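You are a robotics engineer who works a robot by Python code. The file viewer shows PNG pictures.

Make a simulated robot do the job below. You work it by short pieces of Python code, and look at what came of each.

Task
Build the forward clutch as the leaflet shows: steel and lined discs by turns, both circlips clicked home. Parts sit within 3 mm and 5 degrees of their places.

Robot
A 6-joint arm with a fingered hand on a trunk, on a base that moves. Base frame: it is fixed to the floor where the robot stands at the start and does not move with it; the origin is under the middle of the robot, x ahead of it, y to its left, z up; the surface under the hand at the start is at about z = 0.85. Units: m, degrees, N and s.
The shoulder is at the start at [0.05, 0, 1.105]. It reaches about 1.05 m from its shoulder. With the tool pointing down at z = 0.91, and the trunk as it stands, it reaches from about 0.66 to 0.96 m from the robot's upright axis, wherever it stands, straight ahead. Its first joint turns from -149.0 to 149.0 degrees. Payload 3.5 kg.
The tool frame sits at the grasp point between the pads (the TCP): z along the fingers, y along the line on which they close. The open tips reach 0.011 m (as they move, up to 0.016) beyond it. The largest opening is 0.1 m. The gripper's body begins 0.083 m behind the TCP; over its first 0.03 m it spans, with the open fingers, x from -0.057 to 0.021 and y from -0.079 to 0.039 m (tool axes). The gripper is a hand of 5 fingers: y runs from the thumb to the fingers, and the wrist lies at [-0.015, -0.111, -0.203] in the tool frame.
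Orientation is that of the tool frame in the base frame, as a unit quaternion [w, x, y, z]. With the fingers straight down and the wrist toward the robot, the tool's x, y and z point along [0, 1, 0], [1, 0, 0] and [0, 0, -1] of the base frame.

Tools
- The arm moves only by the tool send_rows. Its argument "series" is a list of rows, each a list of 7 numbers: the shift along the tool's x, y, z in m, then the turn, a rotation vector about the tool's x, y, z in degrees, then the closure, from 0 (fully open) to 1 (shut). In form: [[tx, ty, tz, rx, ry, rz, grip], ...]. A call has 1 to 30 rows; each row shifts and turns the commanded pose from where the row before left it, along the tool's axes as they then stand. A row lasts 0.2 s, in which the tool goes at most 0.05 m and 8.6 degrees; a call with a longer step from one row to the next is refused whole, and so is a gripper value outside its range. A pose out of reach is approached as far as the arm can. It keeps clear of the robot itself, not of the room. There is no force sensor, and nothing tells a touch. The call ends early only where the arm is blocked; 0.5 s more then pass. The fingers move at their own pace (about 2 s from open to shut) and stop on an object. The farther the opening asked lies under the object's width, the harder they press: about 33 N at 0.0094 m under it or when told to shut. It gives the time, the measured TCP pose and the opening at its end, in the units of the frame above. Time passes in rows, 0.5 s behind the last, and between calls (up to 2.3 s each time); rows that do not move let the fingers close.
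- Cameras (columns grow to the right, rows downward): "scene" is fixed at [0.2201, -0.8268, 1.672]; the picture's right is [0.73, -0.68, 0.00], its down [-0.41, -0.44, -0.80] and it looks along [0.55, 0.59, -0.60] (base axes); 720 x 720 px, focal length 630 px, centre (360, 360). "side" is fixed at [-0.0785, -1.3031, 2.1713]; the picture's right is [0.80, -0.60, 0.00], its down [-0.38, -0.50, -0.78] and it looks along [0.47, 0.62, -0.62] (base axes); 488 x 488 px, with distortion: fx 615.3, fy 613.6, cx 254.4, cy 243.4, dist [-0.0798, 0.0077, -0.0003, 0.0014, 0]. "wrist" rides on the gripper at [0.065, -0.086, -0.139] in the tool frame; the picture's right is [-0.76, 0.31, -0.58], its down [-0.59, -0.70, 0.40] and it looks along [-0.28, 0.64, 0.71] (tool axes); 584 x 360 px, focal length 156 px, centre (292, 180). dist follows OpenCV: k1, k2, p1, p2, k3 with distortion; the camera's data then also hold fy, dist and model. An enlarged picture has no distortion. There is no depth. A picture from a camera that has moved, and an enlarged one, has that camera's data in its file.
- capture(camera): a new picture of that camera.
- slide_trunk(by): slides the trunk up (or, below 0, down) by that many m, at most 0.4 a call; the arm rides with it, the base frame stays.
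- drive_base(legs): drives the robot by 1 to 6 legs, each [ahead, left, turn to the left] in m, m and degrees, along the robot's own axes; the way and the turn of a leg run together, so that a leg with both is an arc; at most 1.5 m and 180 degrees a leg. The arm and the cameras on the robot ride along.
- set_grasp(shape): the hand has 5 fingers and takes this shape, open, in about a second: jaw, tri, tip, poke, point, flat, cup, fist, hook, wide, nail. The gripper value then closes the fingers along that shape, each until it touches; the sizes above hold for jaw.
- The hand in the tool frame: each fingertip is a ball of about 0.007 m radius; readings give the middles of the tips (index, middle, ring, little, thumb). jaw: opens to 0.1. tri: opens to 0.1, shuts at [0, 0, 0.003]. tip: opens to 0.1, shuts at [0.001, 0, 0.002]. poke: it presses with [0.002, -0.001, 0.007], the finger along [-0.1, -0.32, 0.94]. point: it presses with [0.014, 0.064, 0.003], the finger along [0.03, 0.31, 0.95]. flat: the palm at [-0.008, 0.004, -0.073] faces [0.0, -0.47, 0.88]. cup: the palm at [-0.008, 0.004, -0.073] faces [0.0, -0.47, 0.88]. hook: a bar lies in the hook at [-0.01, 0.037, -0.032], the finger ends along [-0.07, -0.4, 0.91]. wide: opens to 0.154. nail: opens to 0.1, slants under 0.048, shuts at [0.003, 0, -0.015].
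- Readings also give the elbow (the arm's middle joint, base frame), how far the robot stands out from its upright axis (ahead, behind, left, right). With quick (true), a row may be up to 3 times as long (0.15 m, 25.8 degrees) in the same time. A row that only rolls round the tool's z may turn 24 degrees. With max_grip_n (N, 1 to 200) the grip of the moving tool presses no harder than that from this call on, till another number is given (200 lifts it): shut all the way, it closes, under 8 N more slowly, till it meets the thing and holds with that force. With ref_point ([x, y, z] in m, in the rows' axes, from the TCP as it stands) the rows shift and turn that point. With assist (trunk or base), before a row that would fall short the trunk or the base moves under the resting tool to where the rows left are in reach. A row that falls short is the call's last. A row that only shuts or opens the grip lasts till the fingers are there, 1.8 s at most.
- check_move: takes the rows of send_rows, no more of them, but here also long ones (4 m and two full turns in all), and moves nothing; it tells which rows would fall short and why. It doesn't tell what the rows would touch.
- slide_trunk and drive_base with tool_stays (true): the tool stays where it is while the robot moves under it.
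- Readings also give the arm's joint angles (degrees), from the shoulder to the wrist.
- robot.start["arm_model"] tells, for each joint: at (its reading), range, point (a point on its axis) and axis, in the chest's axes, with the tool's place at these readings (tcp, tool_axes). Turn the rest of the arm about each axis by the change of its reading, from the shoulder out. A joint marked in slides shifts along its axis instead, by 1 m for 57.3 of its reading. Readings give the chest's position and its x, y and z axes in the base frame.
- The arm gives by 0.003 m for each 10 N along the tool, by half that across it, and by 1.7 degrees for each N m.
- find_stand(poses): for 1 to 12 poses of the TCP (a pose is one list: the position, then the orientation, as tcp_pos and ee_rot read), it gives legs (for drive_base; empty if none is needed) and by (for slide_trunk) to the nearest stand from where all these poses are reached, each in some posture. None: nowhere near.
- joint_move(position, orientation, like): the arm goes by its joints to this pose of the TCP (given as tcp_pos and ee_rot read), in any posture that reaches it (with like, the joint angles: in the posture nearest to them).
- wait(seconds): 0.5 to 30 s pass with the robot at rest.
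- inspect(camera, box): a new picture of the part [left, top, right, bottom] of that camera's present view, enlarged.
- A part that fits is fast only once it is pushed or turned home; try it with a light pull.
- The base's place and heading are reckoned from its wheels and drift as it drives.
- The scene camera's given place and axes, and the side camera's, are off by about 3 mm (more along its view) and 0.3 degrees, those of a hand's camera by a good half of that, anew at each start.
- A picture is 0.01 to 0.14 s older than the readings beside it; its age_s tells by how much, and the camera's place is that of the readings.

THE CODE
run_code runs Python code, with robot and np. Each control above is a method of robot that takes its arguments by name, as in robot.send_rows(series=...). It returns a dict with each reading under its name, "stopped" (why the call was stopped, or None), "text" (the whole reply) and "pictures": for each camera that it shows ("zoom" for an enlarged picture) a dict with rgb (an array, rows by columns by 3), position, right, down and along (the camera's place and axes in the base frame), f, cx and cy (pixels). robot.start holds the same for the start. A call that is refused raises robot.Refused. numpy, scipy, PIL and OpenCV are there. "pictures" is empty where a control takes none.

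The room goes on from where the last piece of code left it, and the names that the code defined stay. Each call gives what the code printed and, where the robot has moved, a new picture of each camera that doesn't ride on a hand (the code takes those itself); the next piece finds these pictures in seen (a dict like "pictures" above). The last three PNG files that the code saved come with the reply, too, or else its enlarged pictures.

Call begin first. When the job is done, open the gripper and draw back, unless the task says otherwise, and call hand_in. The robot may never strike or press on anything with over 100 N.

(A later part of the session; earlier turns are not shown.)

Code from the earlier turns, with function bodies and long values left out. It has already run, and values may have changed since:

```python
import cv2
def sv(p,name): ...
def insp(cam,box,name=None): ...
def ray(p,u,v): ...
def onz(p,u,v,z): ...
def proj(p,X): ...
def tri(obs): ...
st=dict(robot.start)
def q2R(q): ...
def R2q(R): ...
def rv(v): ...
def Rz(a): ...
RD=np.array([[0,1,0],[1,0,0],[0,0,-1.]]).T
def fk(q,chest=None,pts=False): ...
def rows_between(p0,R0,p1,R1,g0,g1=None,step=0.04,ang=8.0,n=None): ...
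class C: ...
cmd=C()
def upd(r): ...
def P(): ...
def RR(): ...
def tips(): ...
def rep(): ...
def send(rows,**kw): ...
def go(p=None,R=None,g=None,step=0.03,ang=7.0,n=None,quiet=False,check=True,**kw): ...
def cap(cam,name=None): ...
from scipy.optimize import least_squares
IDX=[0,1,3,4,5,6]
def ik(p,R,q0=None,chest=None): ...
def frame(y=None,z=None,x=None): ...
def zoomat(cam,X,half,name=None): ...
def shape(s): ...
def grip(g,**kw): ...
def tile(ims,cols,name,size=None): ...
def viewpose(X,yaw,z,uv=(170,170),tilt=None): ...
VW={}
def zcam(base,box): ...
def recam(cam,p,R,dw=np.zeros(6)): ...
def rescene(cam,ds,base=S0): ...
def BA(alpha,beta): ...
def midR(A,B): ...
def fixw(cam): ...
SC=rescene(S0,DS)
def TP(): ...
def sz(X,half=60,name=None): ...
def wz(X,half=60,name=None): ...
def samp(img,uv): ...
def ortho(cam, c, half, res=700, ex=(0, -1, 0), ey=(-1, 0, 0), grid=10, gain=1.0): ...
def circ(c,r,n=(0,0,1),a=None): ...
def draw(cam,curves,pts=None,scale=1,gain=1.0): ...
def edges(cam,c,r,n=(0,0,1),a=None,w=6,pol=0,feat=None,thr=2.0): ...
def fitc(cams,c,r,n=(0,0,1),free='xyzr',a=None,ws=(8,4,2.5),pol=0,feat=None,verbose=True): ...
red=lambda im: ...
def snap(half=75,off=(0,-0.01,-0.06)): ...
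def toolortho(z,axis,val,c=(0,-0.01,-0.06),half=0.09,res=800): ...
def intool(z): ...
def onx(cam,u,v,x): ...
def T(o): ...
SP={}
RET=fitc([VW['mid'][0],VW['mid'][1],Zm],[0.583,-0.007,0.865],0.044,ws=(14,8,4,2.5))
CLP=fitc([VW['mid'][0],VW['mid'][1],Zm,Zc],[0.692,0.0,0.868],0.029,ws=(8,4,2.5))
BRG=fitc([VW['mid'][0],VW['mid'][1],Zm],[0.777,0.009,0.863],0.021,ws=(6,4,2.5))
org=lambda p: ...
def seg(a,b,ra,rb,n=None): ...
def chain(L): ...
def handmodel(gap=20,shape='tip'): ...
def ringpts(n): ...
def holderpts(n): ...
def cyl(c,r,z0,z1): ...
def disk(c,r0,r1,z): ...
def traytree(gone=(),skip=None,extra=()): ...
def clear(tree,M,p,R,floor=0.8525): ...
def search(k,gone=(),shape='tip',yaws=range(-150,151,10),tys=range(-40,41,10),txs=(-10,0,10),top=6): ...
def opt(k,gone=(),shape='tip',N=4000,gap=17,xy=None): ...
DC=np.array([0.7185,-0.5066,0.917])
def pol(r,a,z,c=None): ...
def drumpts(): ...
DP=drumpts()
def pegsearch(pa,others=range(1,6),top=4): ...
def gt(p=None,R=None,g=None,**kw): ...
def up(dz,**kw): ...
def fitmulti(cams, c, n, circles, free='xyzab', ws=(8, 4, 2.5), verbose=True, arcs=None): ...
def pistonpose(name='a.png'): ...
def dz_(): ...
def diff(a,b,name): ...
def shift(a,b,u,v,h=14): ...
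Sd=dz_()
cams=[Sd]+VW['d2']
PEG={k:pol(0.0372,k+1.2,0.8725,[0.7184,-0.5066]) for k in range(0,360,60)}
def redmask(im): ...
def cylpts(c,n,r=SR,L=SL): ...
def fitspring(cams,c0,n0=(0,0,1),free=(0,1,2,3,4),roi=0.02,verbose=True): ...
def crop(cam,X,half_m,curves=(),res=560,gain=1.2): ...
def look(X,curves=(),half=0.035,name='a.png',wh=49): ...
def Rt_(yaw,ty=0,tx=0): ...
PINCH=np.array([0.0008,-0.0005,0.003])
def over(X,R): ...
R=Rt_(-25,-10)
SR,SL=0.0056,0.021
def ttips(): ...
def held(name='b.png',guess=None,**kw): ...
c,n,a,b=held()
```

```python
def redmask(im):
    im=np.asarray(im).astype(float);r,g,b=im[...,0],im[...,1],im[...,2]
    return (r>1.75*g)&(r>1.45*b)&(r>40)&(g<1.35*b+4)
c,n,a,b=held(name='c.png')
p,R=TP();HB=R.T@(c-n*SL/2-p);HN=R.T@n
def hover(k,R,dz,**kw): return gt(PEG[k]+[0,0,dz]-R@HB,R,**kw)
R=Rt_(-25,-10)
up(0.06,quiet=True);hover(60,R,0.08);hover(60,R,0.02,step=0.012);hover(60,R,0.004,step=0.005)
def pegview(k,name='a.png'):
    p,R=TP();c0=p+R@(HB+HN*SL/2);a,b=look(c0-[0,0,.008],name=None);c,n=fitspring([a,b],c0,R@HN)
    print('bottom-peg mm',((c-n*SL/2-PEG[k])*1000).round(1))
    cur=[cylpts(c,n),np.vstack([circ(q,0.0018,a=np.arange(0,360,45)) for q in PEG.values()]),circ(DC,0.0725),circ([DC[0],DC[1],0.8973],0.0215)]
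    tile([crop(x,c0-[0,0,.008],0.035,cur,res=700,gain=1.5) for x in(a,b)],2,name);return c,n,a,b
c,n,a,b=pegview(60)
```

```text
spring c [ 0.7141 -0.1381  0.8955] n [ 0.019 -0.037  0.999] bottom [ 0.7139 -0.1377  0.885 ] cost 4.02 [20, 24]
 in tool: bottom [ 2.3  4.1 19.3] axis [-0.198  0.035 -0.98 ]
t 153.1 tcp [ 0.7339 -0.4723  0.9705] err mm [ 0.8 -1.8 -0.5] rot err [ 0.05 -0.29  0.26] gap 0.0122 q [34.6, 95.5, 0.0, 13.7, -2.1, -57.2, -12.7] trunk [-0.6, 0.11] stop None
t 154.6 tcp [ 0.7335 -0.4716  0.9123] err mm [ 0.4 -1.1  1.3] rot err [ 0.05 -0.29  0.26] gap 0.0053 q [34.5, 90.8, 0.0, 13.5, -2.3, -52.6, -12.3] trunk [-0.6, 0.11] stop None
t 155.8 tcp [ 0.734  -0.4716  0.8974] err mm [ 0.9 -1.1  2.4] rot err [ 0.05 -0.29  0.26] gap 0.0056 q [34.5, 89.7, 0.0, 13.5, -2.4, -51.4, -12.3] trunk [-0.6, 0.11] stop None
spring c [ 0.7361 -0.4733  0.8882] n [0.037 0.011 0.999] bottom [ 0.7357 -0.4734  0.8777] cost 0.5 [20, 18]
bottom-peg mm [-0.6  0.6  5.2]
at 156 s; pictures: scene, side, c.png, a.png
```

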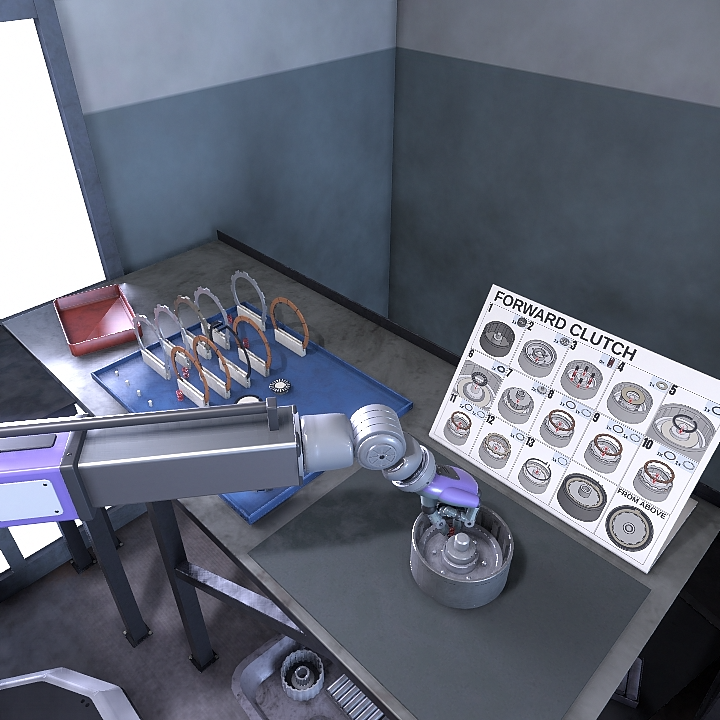

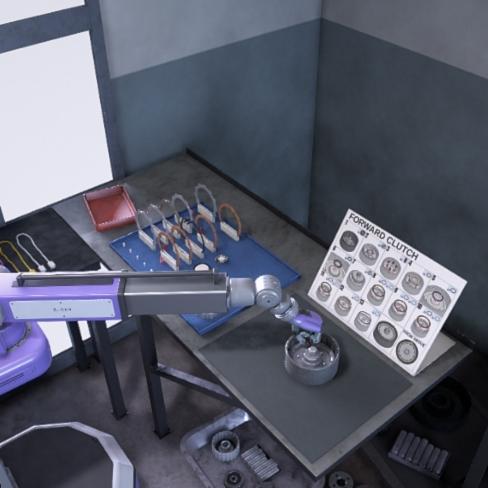

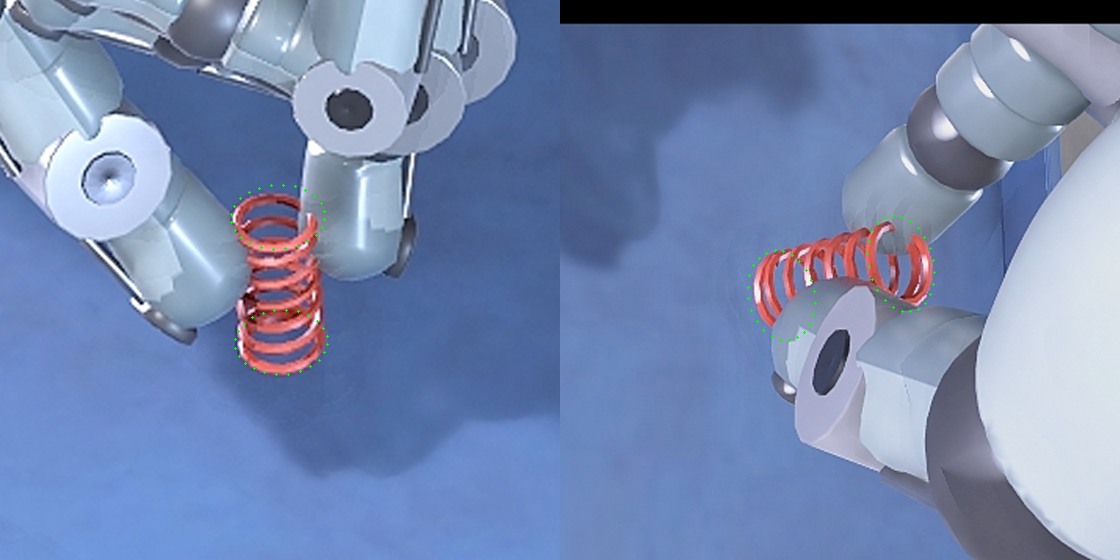

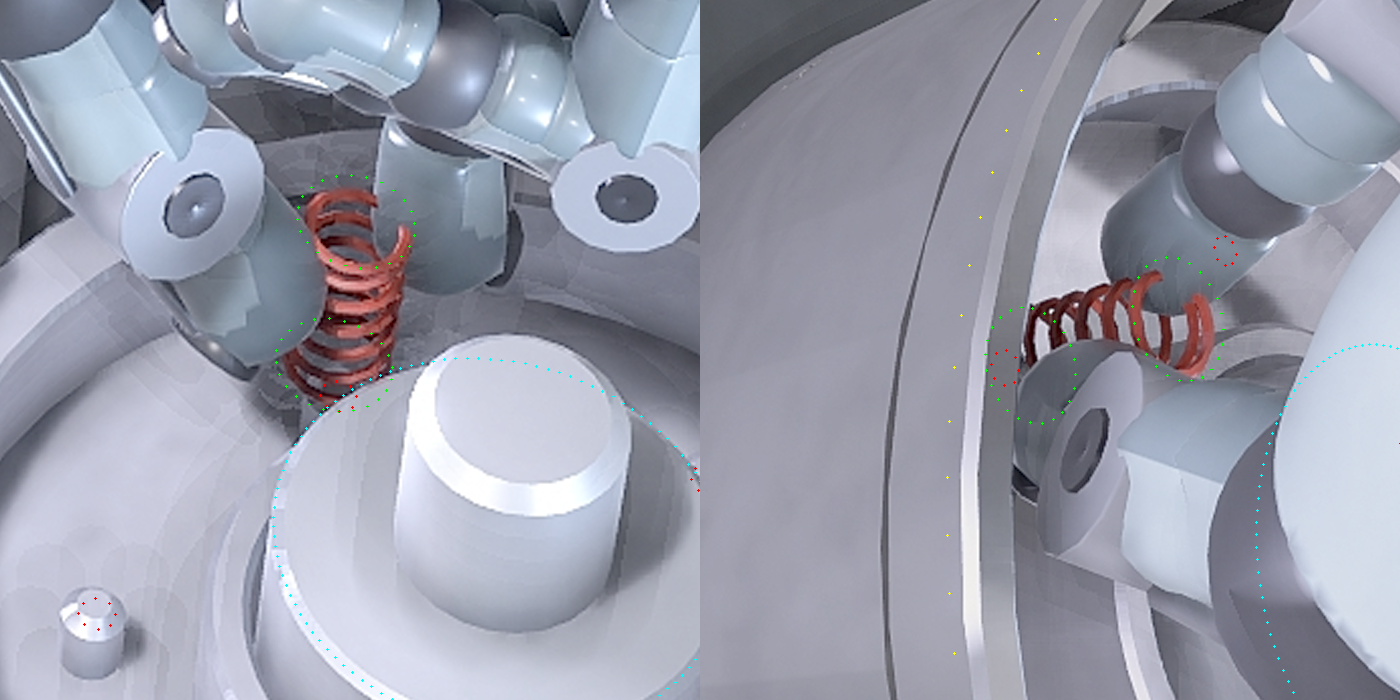

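```python
for k in PEG: PEG[k][2]=0.8733
print(np.array(st['fingertips'])[[0,4]]*1000)
go(cmd.p+[0.0006,-0.0004,-0.002],n=2,quiet=True); up(-0.006,step=0.0015)
c,n,a,b=pegview(60,'a.png')
up(-0.003,step=0.001)
c,n,a,b=pegview(60,'b.png');print(np.array(st['fingertips'])[[0,4]]*1000)
```

```text
[[ 0.8 14.   3.2]
 [ 1.1 -6.7  2.8]]
t 157.6 tcp [ 0.7341 -0.4711  0.8894] err mm [ 0.4 -0.2  2.4] rot err [ 0.05 -0.29  0.26] gap 0.0056 q [34.5, 89.0, 0.0, 13.6, -2.4, -50.7, -12.2] trunk [-0.6, 0.11] stop None
spring c [ 0.737  -0.4739  0.8815] n [ 0.011 -0.036  0.999] bottom [ 0.7369 -0.4735  0.871 ] cost 0.0 [18, 17]
bottom-peg mm [ 0.5  0.5 -2.3]
t 158.4 tcp [ 0.7351 -0.4707  0.8874] err mm [1.4 0.2 3.4] rot err [-0.05 -0.36  0.27] gap 0.006 q [34.5, 88.8, 0.0, 13.5, -2.5, -50.4, -12.1] trunk [-0.6, 0.11] stop None
spring c [ 0.7376 -0.4738  0.8789] n [-0.065  0.047  0.997] bottom [ 0.7383 -0.4743  0.8684] cost 0.01 [19, 18]
bottom-peg mm [ 2.  -0.3 -4.9]
[[ 0.6 13.9  3.1]
 [ 1.1 -6.7  2.8]]
at 158 s; pictures: scene, side, a.png, b.png
```

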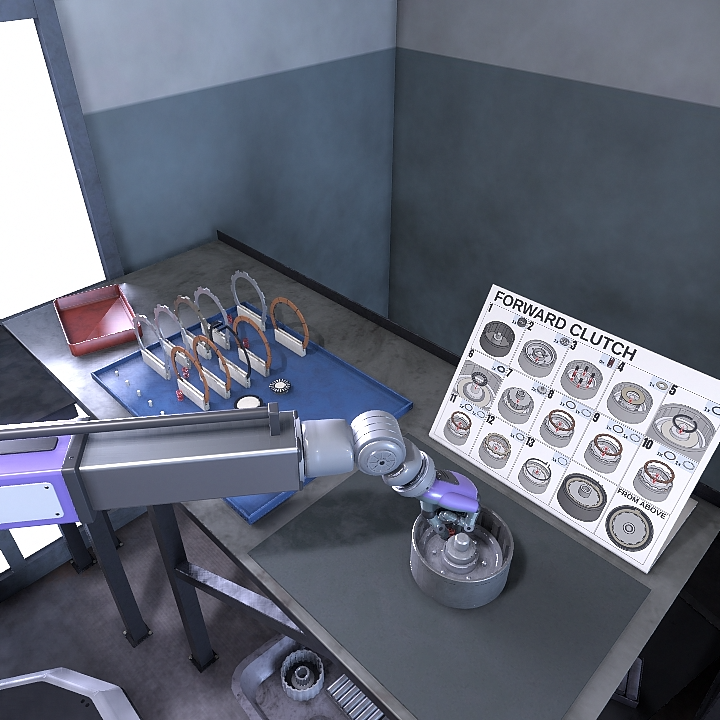

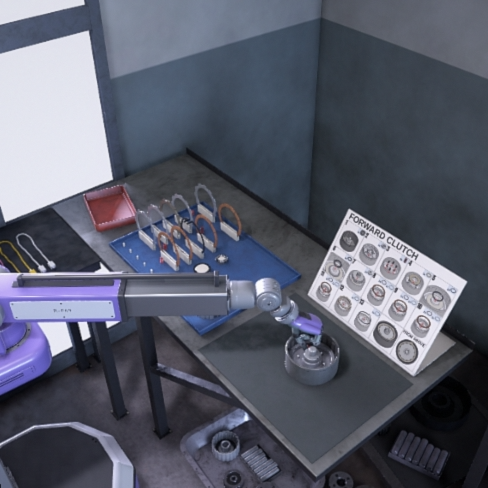

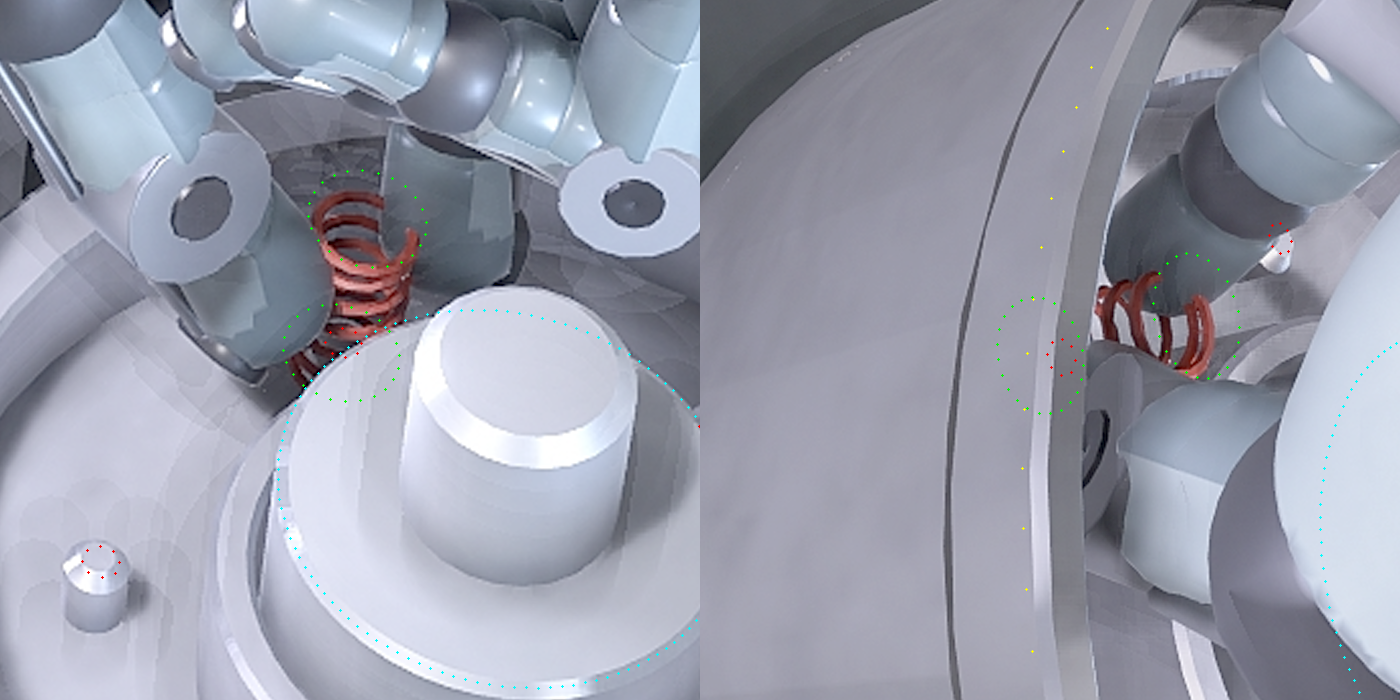

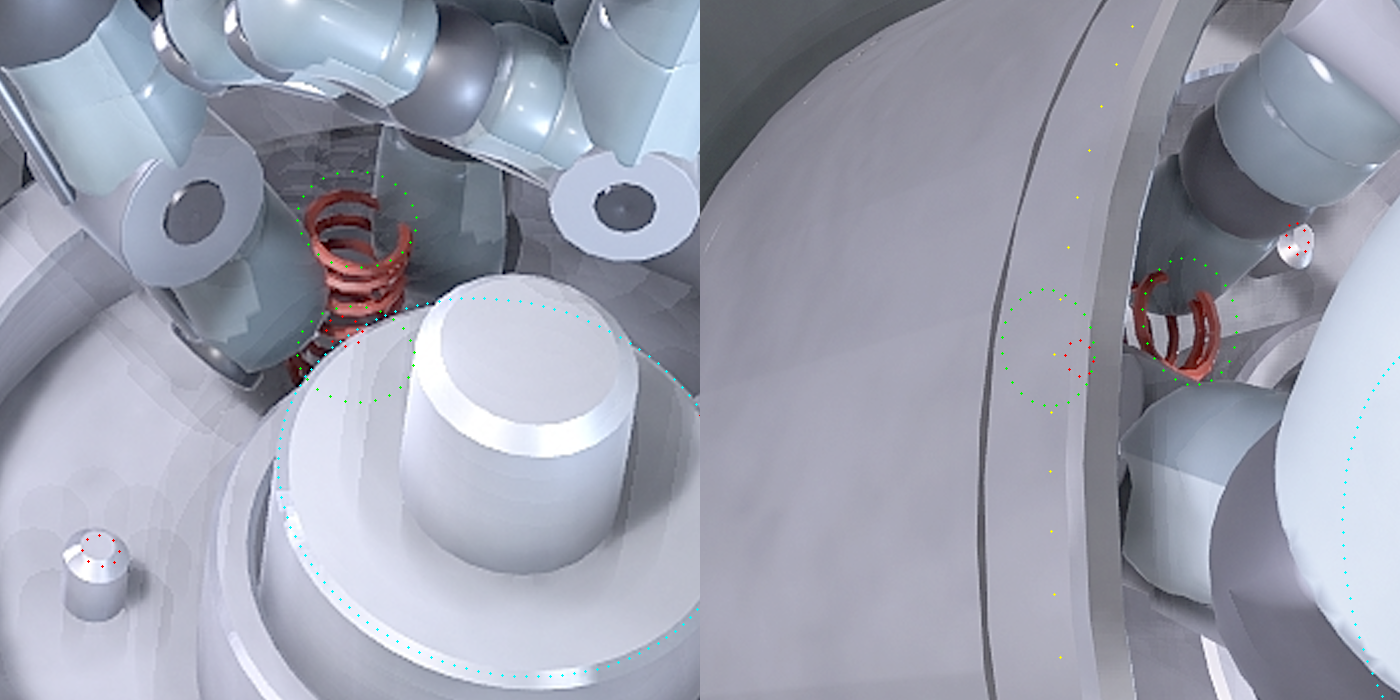

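```python
up(-0.0015,quiet=True)
grip(0.88); go(cmd.p+cmd.R@[0,0.002,0],g=0.79,n=2); grip(0.79)
print(np.array(st['fingertips'])[[0,4]]*1000)
up(0.02,step=0.004,quiet=True);up(0.07,step=0.015,quiet=True)
b=wz([DC[0],DC[1],0.88],70)
R=Rt_(-30,-20)
gt(over([*SP[2][:2],0.99],R),R)
a=dz_()
tile([a,draw(b,[],scale=1.5,gain=1.4)],2,'a.png')
```

```text
t 160.7 tcp [ 0.7358 -0.473   0.884 ] err mm [ 0.3 -1.3  1.5] rot err [ 0.05 -0.29  0.26] gap 0.0214 q [34.5, 88.6, 0.0, 13.7, -2.4, -50.3, -12.2] trunk [-0.6, 0.11] stop None
[[ 1.6 15.   2.7]
 [ 0.1 -9.5  1.1]]
t 170.4 tcp [ 0.6533 -0.0509  0.9947] err mm [-1.  -1.6  2.5] rot err [ 0.24 -0.17  0.16] gap 0.0239 q [-5.4, 99.2, 0.0, 3.6, -35.4, -77.8, 29.5] trunk [-0.6, 0.11] stop None
at 170 s; pictures: scene, side, a.png
```

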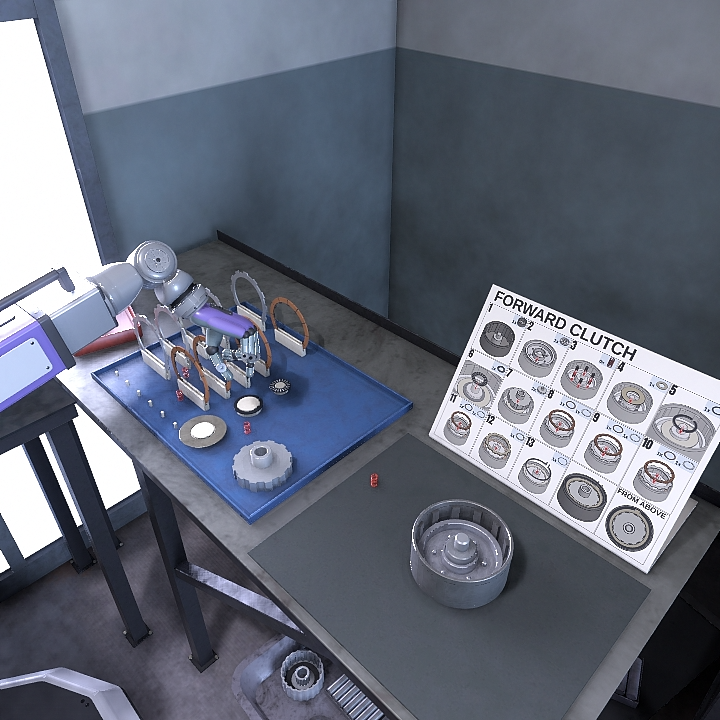

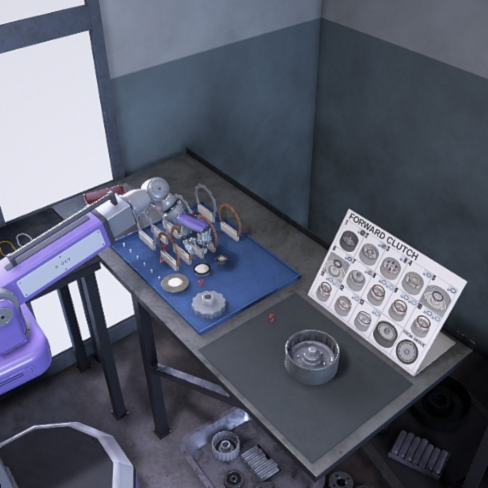

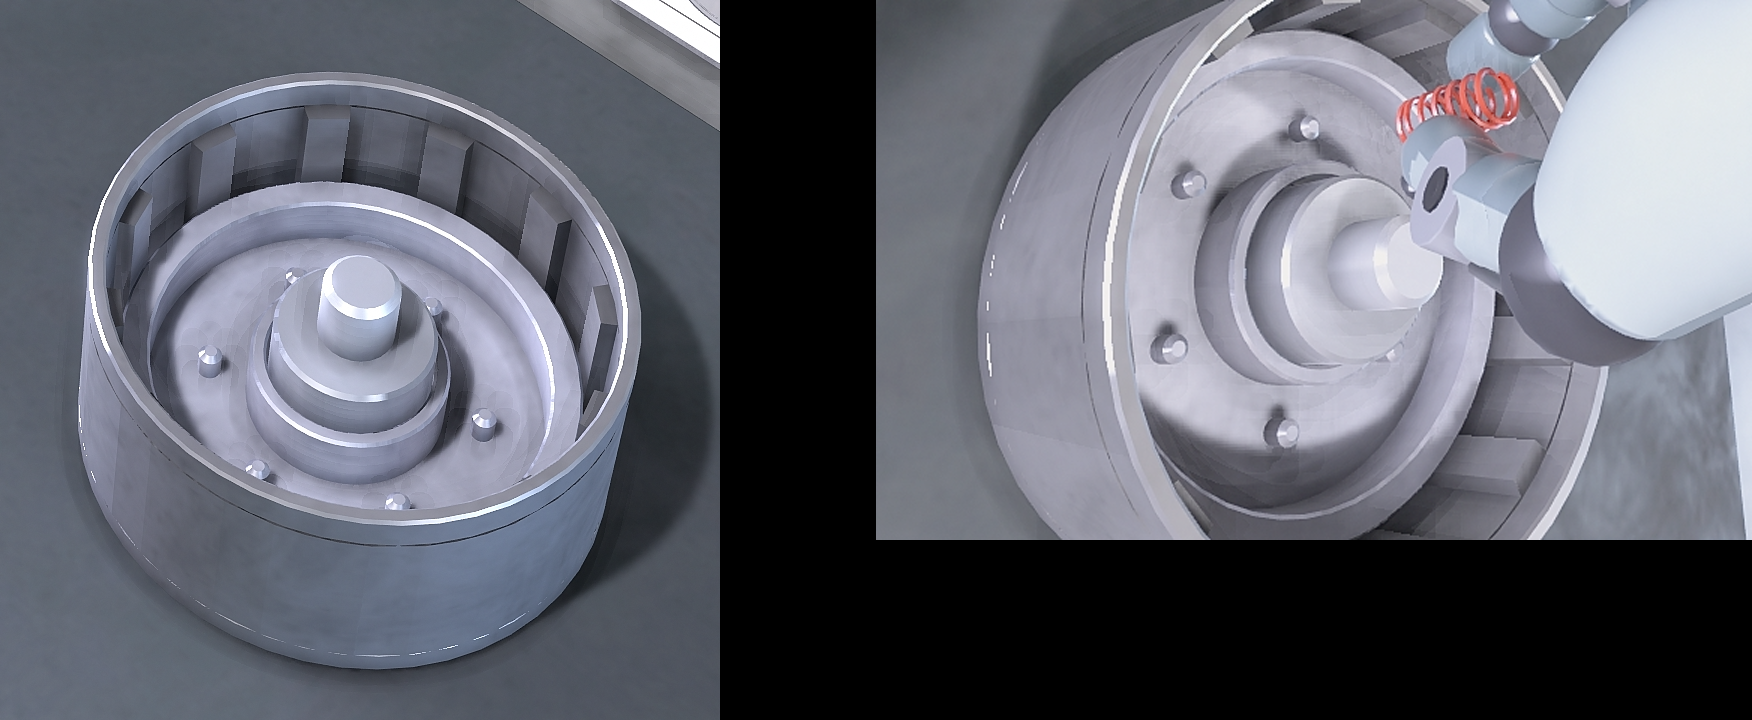

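```python
X=onz(SC,374,481,0.863);a=sz(X,60);sv(crop(a,X,0.03),'a.png')
c,n=fitspring([a],X,free=(0,1));SP[1]=c+[0,0,SL/2];print(np.array(st['fingertips'])[[0,4]]*1000)
# test how the fingers move in free air
for gn in(10,):
    grip(0.9,max_grip_n=gn);print(st['t'],np.array(st['fingertips'])[[0,4]].ravel()*1000)
    grip(0.8);print(st['t'],np.array(st['fingertips'])[[0,4]].ravel()*1000)
    upd(robot.wait(seconds=1));print(st['t'],np.array(st['fingertips'])[[0,4]].ravel()*1000)
    grip(0.85);print(st['t'],np.array(st['fingertips'])[[0,4]].ravel()*1000)
    grip(0.78);print(st['t'],np.array(st['fingertips'])[[0,4]].ravel()*1000)
```

```text
spring c [ 0.7368 -0.3052  0.863 ] n [0. 0. 1.] bottom [ 0.7368 -0.3052  0.8525] cost 3.76 [24]
[[  0.3  17.9   3. ]
 [  0.1 -18.    2.5]]
172.0 [  1.   12.6   3.    0.4 -13.3   2.5]
172.9 [  0.   16.5   3.5   0.6 -17.6   3. ]
173.9 [  0.   16.5   3.5   0.6 -17.6   3. ]
174.9 [  1.2  15.3   3.7   0.3 -13.6   2. ]
175.6 [  1.2  17.5   3.4   0.6 -19.3   3.7]
at 176 s; pictures: scene, side, a.png
```

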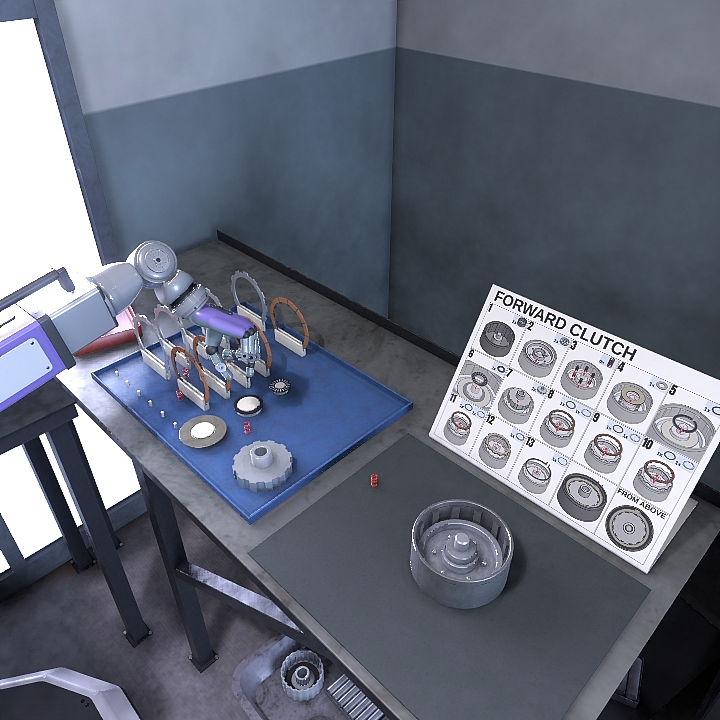

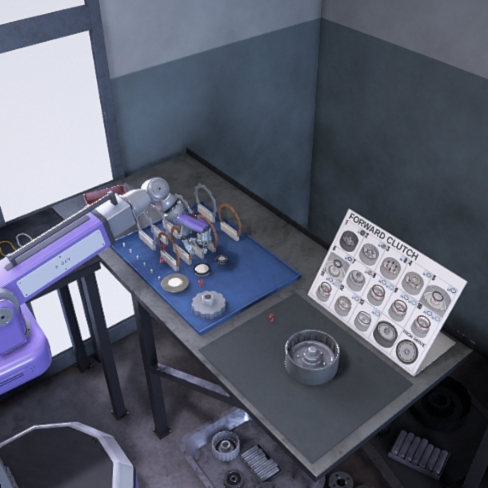

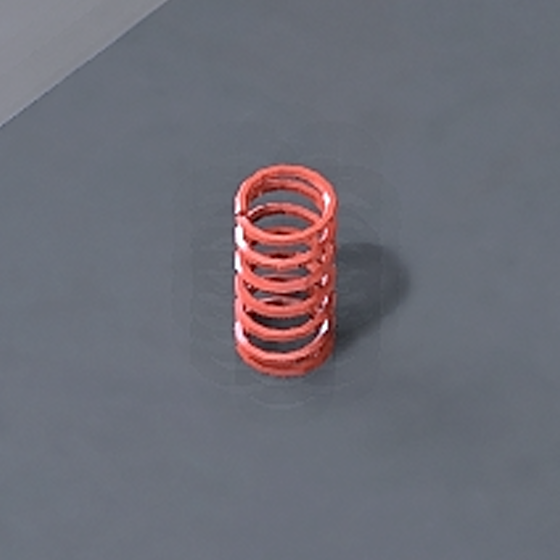

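```python
HUB=np.array([0.613,-0.152,0.875])
EXTRA=[cyl(HUB,.052,.853,.877),disk(HUB,0,.052,.877),cyl(HUB,.017,.877,.90),disk(RET[0],0,.044,.864),disk(CLP[0],0,.029,.866),disk(BRG[0],0,.021,.866),DP]
gone=set()
def bestyaw(k,ty,gap=24,z=0.8705,top=5,yaws=range(-130,131,10)):
    tr=traytree(gone,k,EXTRA);M=handmodel(gap);out=[]
    for yaw in yaws:
        R=Rt_(yaw,ty);p=over([*SP[k][:2],z],R);cl=min(clear(tr,M,p+[0,0,h],R) for h in(0,.02,.04,.07,.1))*1000
        if cl>2:
            q,m,c=ik(p,R,[0,92,0,8,0,-60,0])
            if m.min()>0.5 and q[5]>-100: out.append((round(float(cl),1),yaw,q[IDX].round(0).tolist()))
    return out
for o in bestyaw(2,-20): print(o)
print()
for o in bestyaw(1,-10): print(o)
```

```text
(3.1, -40, [-7.0, 86.0, 5.0, -40.0, -75.0, 47.0])
(10.5, -10, [-3.0, 86.0, 2.0, -29.0, -55.0, 16.0])
(10.5, 0, [-1.0, 86.0, 1.0, -22.0, -49.0, 3.0])
(10.5, 40, [9.0, 86.0, 1.0, 21.0, -49.0, -65.0])
(10.5, 50, [11.0, 86.0, 1.0, 29.0, -55.0, -79.0])
(10.5, 60, [13.0, 86.0, 2.0, 35.0, -61.0, -90.0])
(10.5, 70, [15.0, 86.0, 3.0, 38.0, -68.0, -100.0])
(10.5, 80, [16.0, 86.0, 4.0, 40.0, -75.0, -109.0])
(10.5, 90, [16.0, 86.0, 5.0, 41.0, -82.0, -117.0])
(10.5, 100, [16.0, 87.0, 7.0, 41.0, -89.0, -125.0])
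(10.5, 110, [16.0, 87.0, 8.0, 40.0, -95.0, -132.0])

(10.5, -110, [16.0, 88.0, 17.0, -37.0, -99.0, 89.0])
(10.5, -100, [15.0, 88.0, 16.0, -38.0, -93.0, 81.0])
(10.5, -90, [15.0, 88.0, 15.0, -38.0, -87.0, 73.0])
(10.5, -80, [16.0, 88.0, 13.0, -38.0, -80.0, 65.0])
(10.5, -70, [16.0, 88.0, 12.0, -36.0, -74.0, 57.0])
(10.5, -60, [17.0, 88.0, 11.0, -34.0, -68.0, 47.0])
(10.5, -50, [18.0, 88.0, 11.0, -30.0, -62.0, 37.0])
(10.5, -40, [19.0, 88.0, 10.0, -24.0, -57.0, 25.0])
(10.5, -30, [21.0, 87.0, 9.0, -17.0, -53.0, 12.0])
(10.5, -20, [23.0, 87.0, 9.0, -8.0, -50.0, -3.0])
(10.5, -10, [25.0, 87.0, 9.0, 1.0, -49.0, -18.0])
(10.5, 0, [26.0, 87.0, 9.0, 11.0, -51.0, -34.0])
(10.5, 10, [28.0, 88.0, 10.0, 19.0, -54.0, -48.0])
(10.5, 20, [29.0, 88.0, 10.0, 26.0, -58.0, -61.0])
(10.5, 30, [30.0, 88.0, 11.0, 31.0, -63.0, -72.0])
(10.5, 40, [31.0, 88.0, 12.0, 34.0, -69.0, -82.0])
(10.5, 50, [32.0, 88.0, 13.0, 37.0, -75.0, -91.0])
(10.5, 60, [32.0, 88.0, 14.0, 38.0, -82.0, -99.0])
(10.5, 70, [32.0, 88.0, 15.0, 38.0, -88.0, -107.0])
(10.5, 80, [32.0, 88.0, 16.0, 38.0, -94.0, -115.0])
(10.5, 90, [32.0, 88.0, 18.0, 36.0, -100.0, -123.0])
at 176 s; pictures: none, as the robot has not moved
```

```python
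def ft(): return (np.array(st['fingertips'])[[0,4]]*1000).round(1).tolist()
def pick_spring(k,R,g0=0.78,zs=0.97,gz=0.003,lift=0.035,pre=True):
    top=SP[k][2]
    if pre: gt(over([*SP[k][:2],zs],R),R,g=g0,quiet=True)
    gt(over([*SP[k][:2],top+0.018],R),R,step=0.015,quiet=True)
    a,b=look(SP[k],name=None);c,n=fitspring([a,b],SP[k]-[0,0,SL/2],free=(0,1))
    assert np.linalg.norm(c[:2]-SP[k][:2])<0.003
    gt(over([c[0],c[1],top-gz],R),R,step=0.006,quiet=True)
    e=TP()[0]+R@PINCH-[c[0],c[1],top-gz];print('pinch err',(e*1000).round(1),ft())
    if np.linalg.norm(e)>0.0012: go(cmd.p-e*0.8,quiet=True)
    grip(0.86,max_grip_n=10);print(ft());grip(0.95);print(ft(),st['finger_gap'])
    up(lift,step=0.008,quiet=True);print(ft(),st['finger_gap'])
    global HB,HN
    c,n,a,b=held('a.png');p,R=TP();HB=R.T@(c-n*SL/2-p);HN=R.T@n
up(0.02,quiet=True)
pick_spring(2,Rt_(-5,-20),zs=1.0)
```

```text
spring c [ 0.6538 -0.0504  0.863 ] n [0. 0. 1.] bottom [ 0.6538 -0.0504  0.8525] cost 10.83 [22, 27]
pinch err [ 0.1 -0.3  0.5] [[1.2, 17.5, 3.4], [0.6, -19.3, 3.7]]
[[0.8, 14.4, 3.5], [0.3, -15.0, 2.9]]
[[1.3, 5.1, 1.5], [0.7, -7.0, 0.1]] 0.0055
[[1.1, 10.7, 1.7], [-0.2, -11.5, 3.3]] 0.006
spring c [ 0.6432 -0.0473  0.8965] n [ 0.12  -0.035  0.992] bottom [ 0.6419 -0.0469  0.8861] cost 0.09 [15, None]
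 in tool: bottom [  9.6 -11.8  20.5] axis [-0.36   0.123 -0.925]
at 185 s; pictures: scene, side, a.png
```

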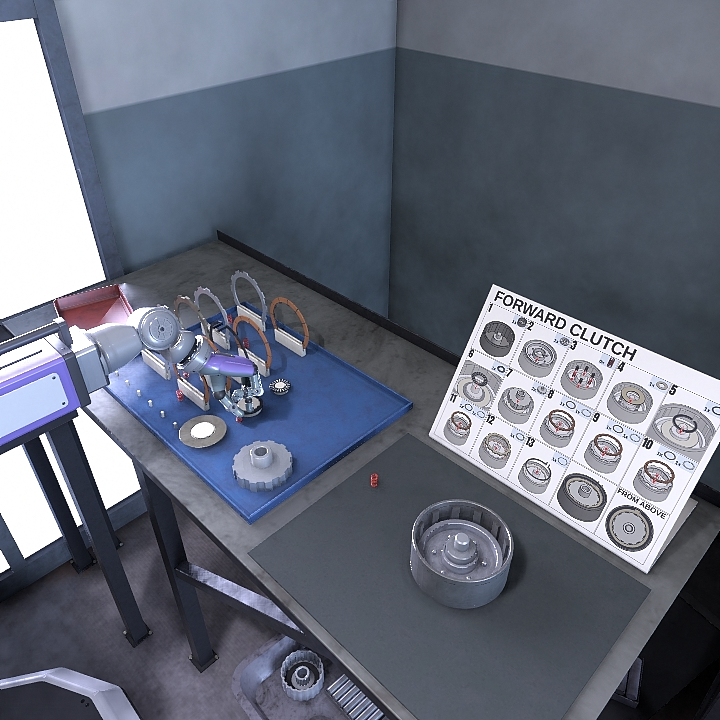

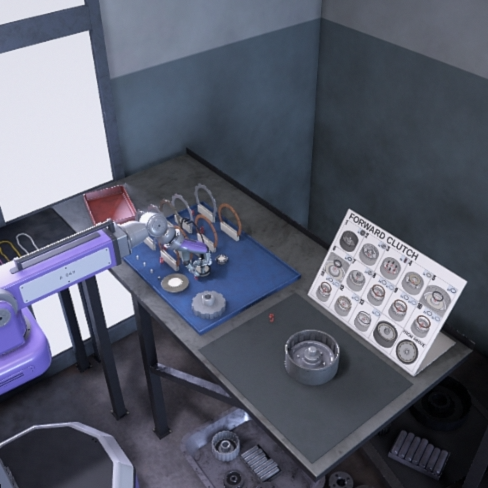

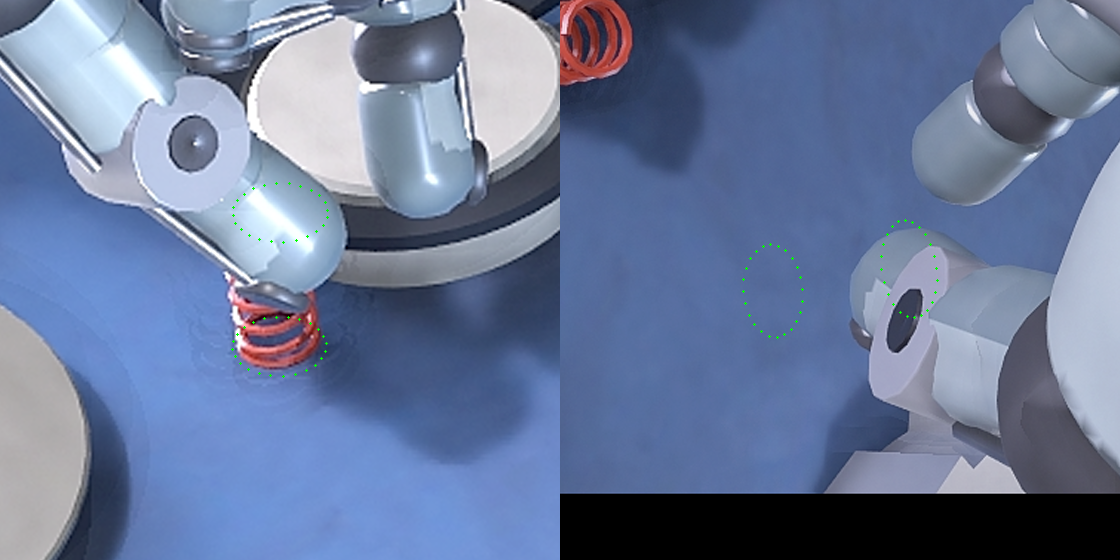

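```python
grip(0.7)
go(cmd.p+[0,0,0.0],quiet=True)
a=sz(SP[2],60);b=wz(SP[2],60)
c,n=fitspring([a,b],SP[2]-[0,0,SL/2],free=(0,1))
c,n=fitspring([a,b],c,free=(0,1,2,3,4))
tile([crop(k,c,0.025,[cylpts(c,n)]) for k in(a,b)],2,'a.png')
```

```text
spring c [ 0.6514 -0.0349  0.863 ] n [0. 0. 1.] bottom [ 0.6514 -0.0349  0.8525] cost 0.19 [13, None]
spring c [ 0.6568 -0.0207  0.8632] n [0.187 0.074 0.98 ] bottom [ 0.6548 -0.0215  0.853 ] cost 0.2 [20, 18]
at 187 s; pictures: scene, side, a.png
```

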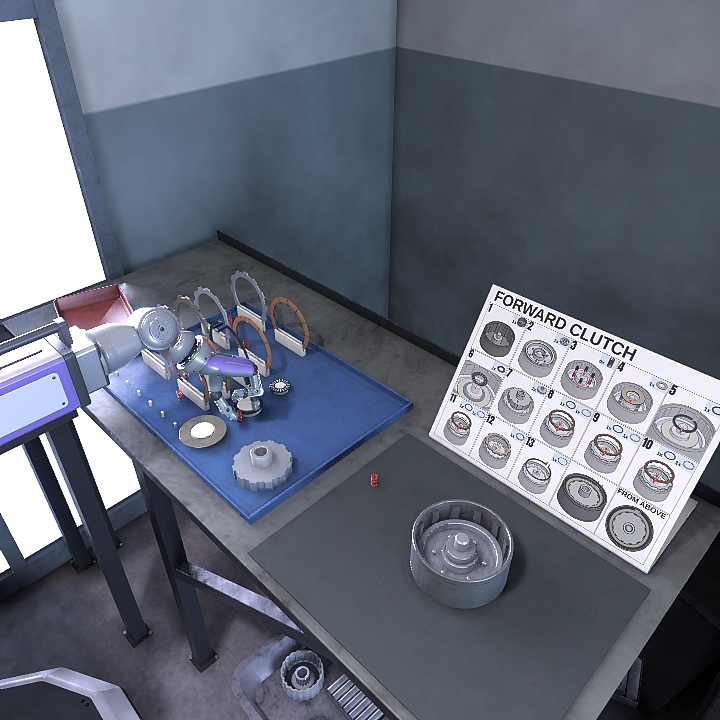

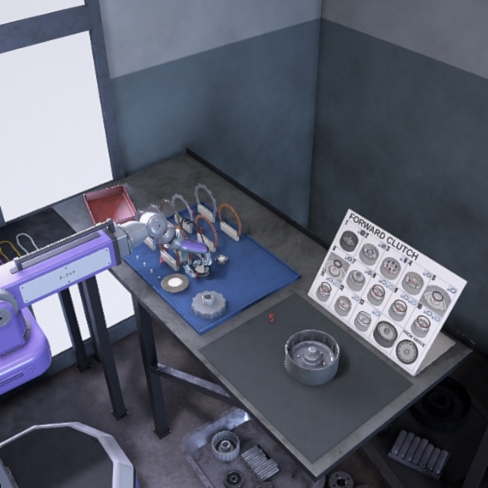

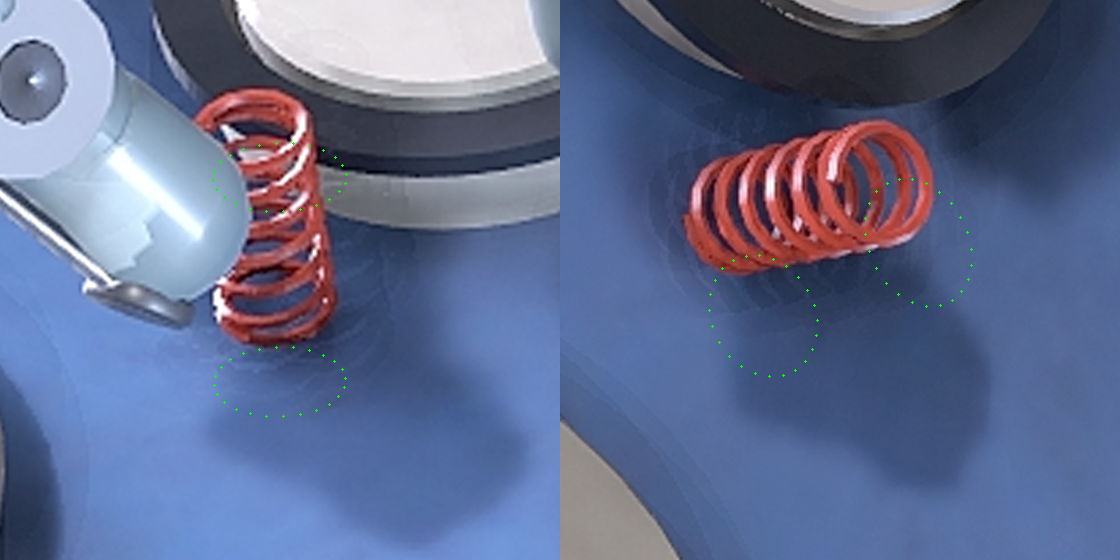

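```python
c,n=fitspring([a,b],[0.6585,-0.0135,0.863],free=(0,1));c,n=fitspring([a,b],c,free=(0,1));SP[2]=c+[0,0,SL/2]
PINCH=np.array([-0.0003,-0.0003,0.003])
for o in bestyaw(2,-20): print(o)
for o in bestyaw(2,-10): print(o)
```

```text
spring c [ 0.6607 -0.0131  0.863 ] n [0. 0. 1.] bottom [ 0.6607 -0.0131  0.8525] cost 15.4 [23, 29]
spring c [ 0.6607 -0.0131  0.863 ] n [0. 0. 1.] bottom [ 0.6607 -0.0131  0.8525] cost 15.5 [23, 29]
(3.8, 100, [13.0, 87.0, 6.0, 41.0, -86.0, -122.0])
(6.9, 110, [13.0, 87.0, 8.0, 41.0, -93.0, -130.0])
(8.0, 120, [12.0, 87.0, 9.0, 39.0, -99.0, -137.0])
(4.0, -50, [-9.0, 87.0, 5.0, -37.0, -77.0, 61.0])
(4.0, 100, [12.0, 87.0, 8.0, 38.0, -93.0, -115.0])
(7.1, 110, [11.0, 87.0, 9.0, 36.0, -99.0, -122.0])
at 187 s; pictures: none, as the robot has not moved
```

```python
def pick_spring(k,R,g0=0.78,zs=0.97,gz=0.004,lift=0.03,pre=True,F=4):
    top=SP[k][2]
    if pre: gt(over([*SP[k][:2],zs],R),R,g=g0,quiet=True,max_grip_n=15)
    gt(over([*SP[k][:2],top+0.018],R),R,step=0.015,quiet=True)
    a,b=look(SP[k],name=None);c,n=fitspring([a,b],SP[k]-[0,0,SL/2],free=(0,1))
    assert np.linalg.norm(c[:2]-SP[k][:2])<0.003
    gt(over([c[0],c[1],top-gz],R),R,step=0.006,quiet=True)
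    # centre on the spring as the wrist camera sees it
    b=wz(SP[k],49);cw,_=fitspring([b],c,free=(0,1),verbose=False);p,Rm=TP()
    e=p+Rm@PINCH-[cw[0],cw[1],top-gz];print('pinch err',(e*1000).round(1),'wrist-vs-both',((cw-c)*1000).round(1),ft())
    if np.linalg.norm(e)>0.0008: go(cmd.p-e*0.7,quiet=True)
    grip(0.85,max_grip_n=F);print(ft());ims=[crop(wz(SP[k],49),SP[k],0.025)]
    grip(0.95);print(ft(),st['finger_gap']);ims.append(crop(wz(SP[k],49),SP[k],0.025))
    upd(robot.wait(seconds=1));print(ft(),st['finger_gap']);ims.append(crop(wz(SP[k],49),SP[k],0.025));tile(ims,3,'b.png')
    up(lift,step=0.008,quiet=True);print(ft(),st['finger_gap'])
    global HB,HN
    c,n,a,b=held('a.png');p,R=TP();HB=R.T@(c-n*SL/2-p);HN=R.T@n
up(0.07,quiet=True)
pick_spring(1,Rt_(-30,-20))
```

```text
spring c [ 0.7368 -0.3052  0.863 ] n [0. 0. 1.] bottom [ 0.7368 -0.3052  0.8525] cost 8.57 [26, 28]
pinch err [2.3 1.2 0.3] wrist-vs-both [-1.8 -1.1  0. ] [[-0.3, 18.2, 3.8], [0.3, -18.8, 2.4]]
[[1.3, 13.6, 2.9], [-0.1, -15.3, 2.8]]
[[1.9, 11.3, 2.8], [-0.5, -10.6, 1.5]] 0.0077
[[0.7, 11.0, 2.7], [1.2, -10.8, 1.9]] 0.0102
[[1.2, 10.8, 2.1], [0.9, -10.8, 2.8]] 0.0063
spring c [ 0.7372 -0.3036  0.8935] n [0.03  0.043 0.999] bottom [ 0.7369 -0.3041  0.883 ] cost 6.76 [24, 28]
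 in tool: bottom [ 7.3 -0.  17.4] axis [-0.291  0.006 -0.957]
at 199 s; pictures: scene, side, b.png, a.png
```

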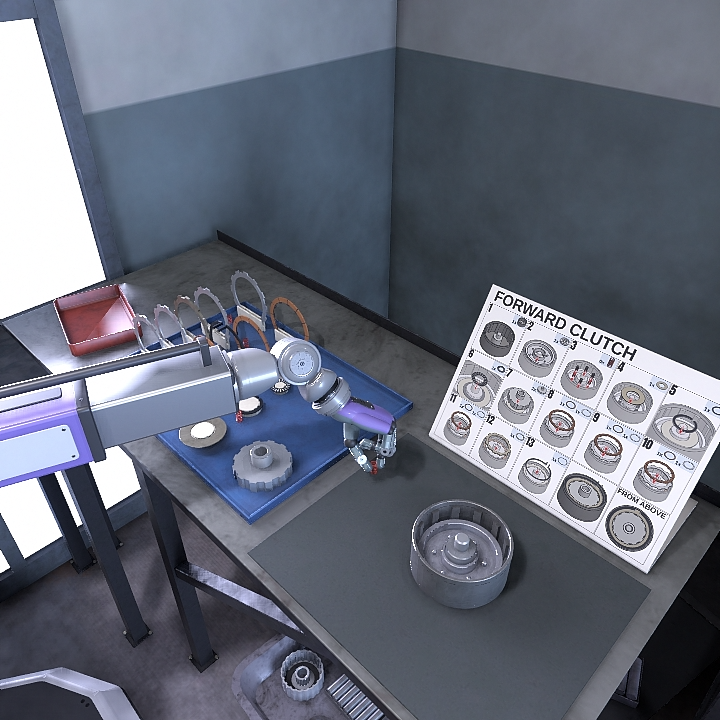

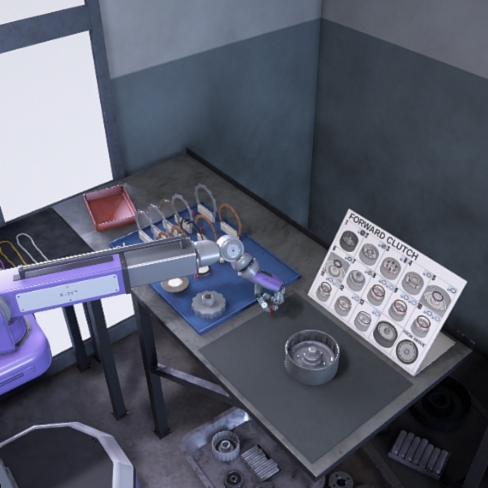

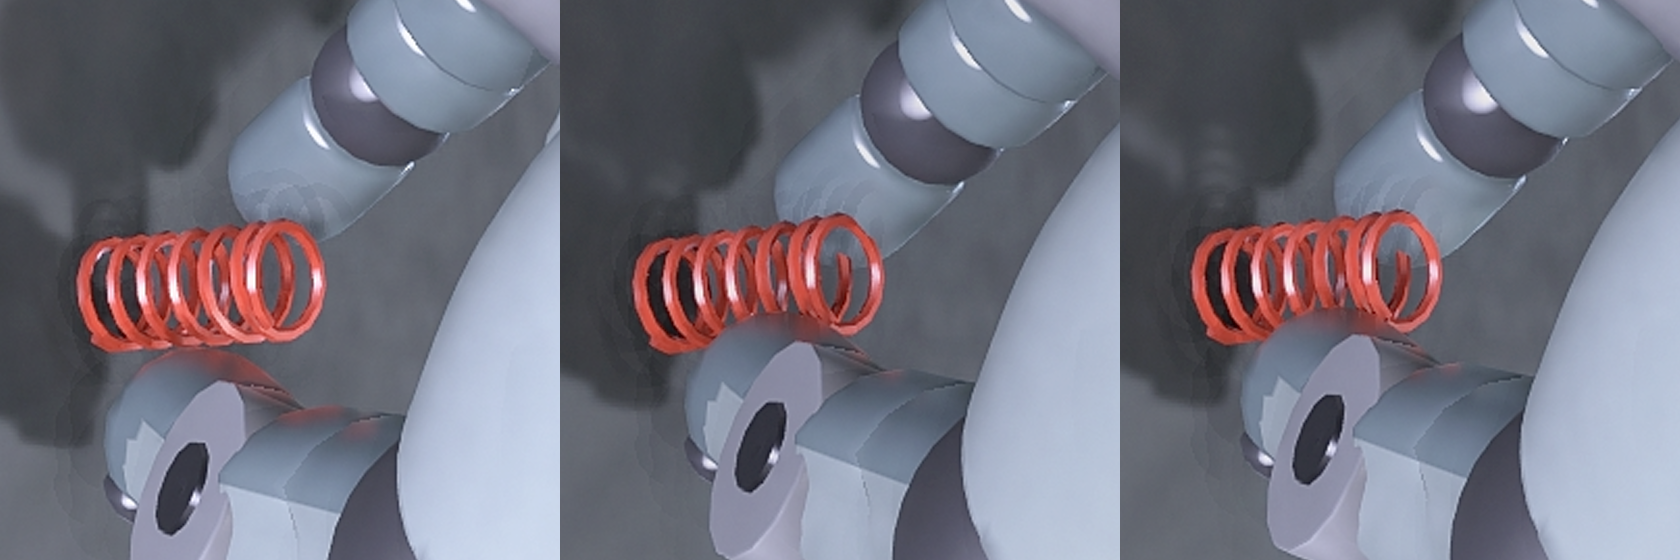

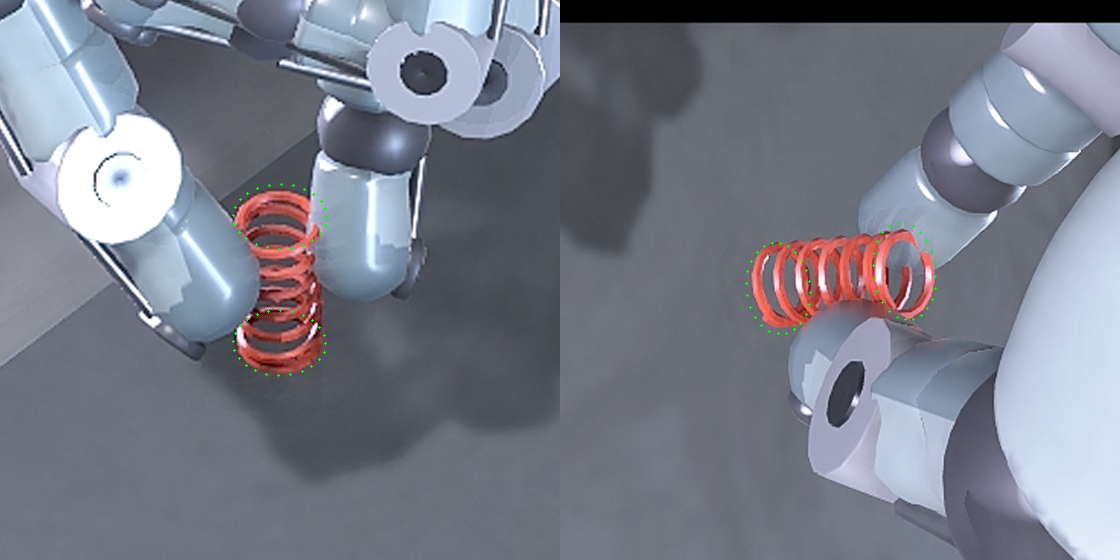

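```python
def redmask(im):
    im=np.asarray(im).astype(float);r,g,b=im[...,0],im[...,1],im[...,2]
    m=((r>2.0*g)&(r>1.7*b)&(r>40)&(g<1.4*b+4)).astype(np.uint8)
    n,lab,s,_=cv2.connectedComponentsWithStats(cv2.dilate(m,np.ones((3,3))));keep=np.isin(lab,[i for i in range(1,n) if s[i,4]>60])
    return (m>0)&keep
c,n,a,b=held('c.png');p,R=TP();HB=R.T@(c-n*SL/2-p);HN=R.T@n
tile([redmask(k['rgb'])[...,None]*np.array(k['rgb']) for k in (a,b)],2,'c.png')
R=Rt_(-30,-20)
up(0.06,quiet=True);hover(240,R,0.08,quiet=True);hover(240,R,0.025,step=0.012,quiet=True);c,n,a,b=pegview(240,'b.png')
hover(240,R,0.004,step=0.005)
c,n,a,b=pegview(240)
```

```text
spring c [ 0.7372 -0.3036  0.8933] n [0.008 0.032 0.999] bottom [ 0.7371 -0.3039  0.8828] cost 2.8 [21, 26]
 in tool: bottom [ 7.6  0.1 17.5] axis [-0.311 -0.007 -0.95 ]
spring c [ 0.7012 -0.5396  0.908 ] n [0.033 0.024 0.999] bottom [ 0.7008 -0.5399  0.8976] cost 1.29 [24, 26]
bottom-peg mm [ 0.3 -0.7 24.3]
t 204.4 tcp [ 0.701  -0.54    0.8976] err mm [ 1.2 -0.7  2.1] rot err [ 0.05 -0.18 -0.18] gap 0.0062 q [36.9, 89.1, 0.0, 14.1, -15.0, -50.0, -8.0] trunk [-0.6, 0.11] stop None
spring c [ 0.701  -0.5387  0.8881] n [0.075 0.054 0.996] bottom [ 0.7002 -0.5392  0.8777] cost 1.72 [23, 22]
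bottom-peg mm [-0.3 -0.   4.4]
at 204 s; pictures: scene, side, c.png, b.png, a.png
```

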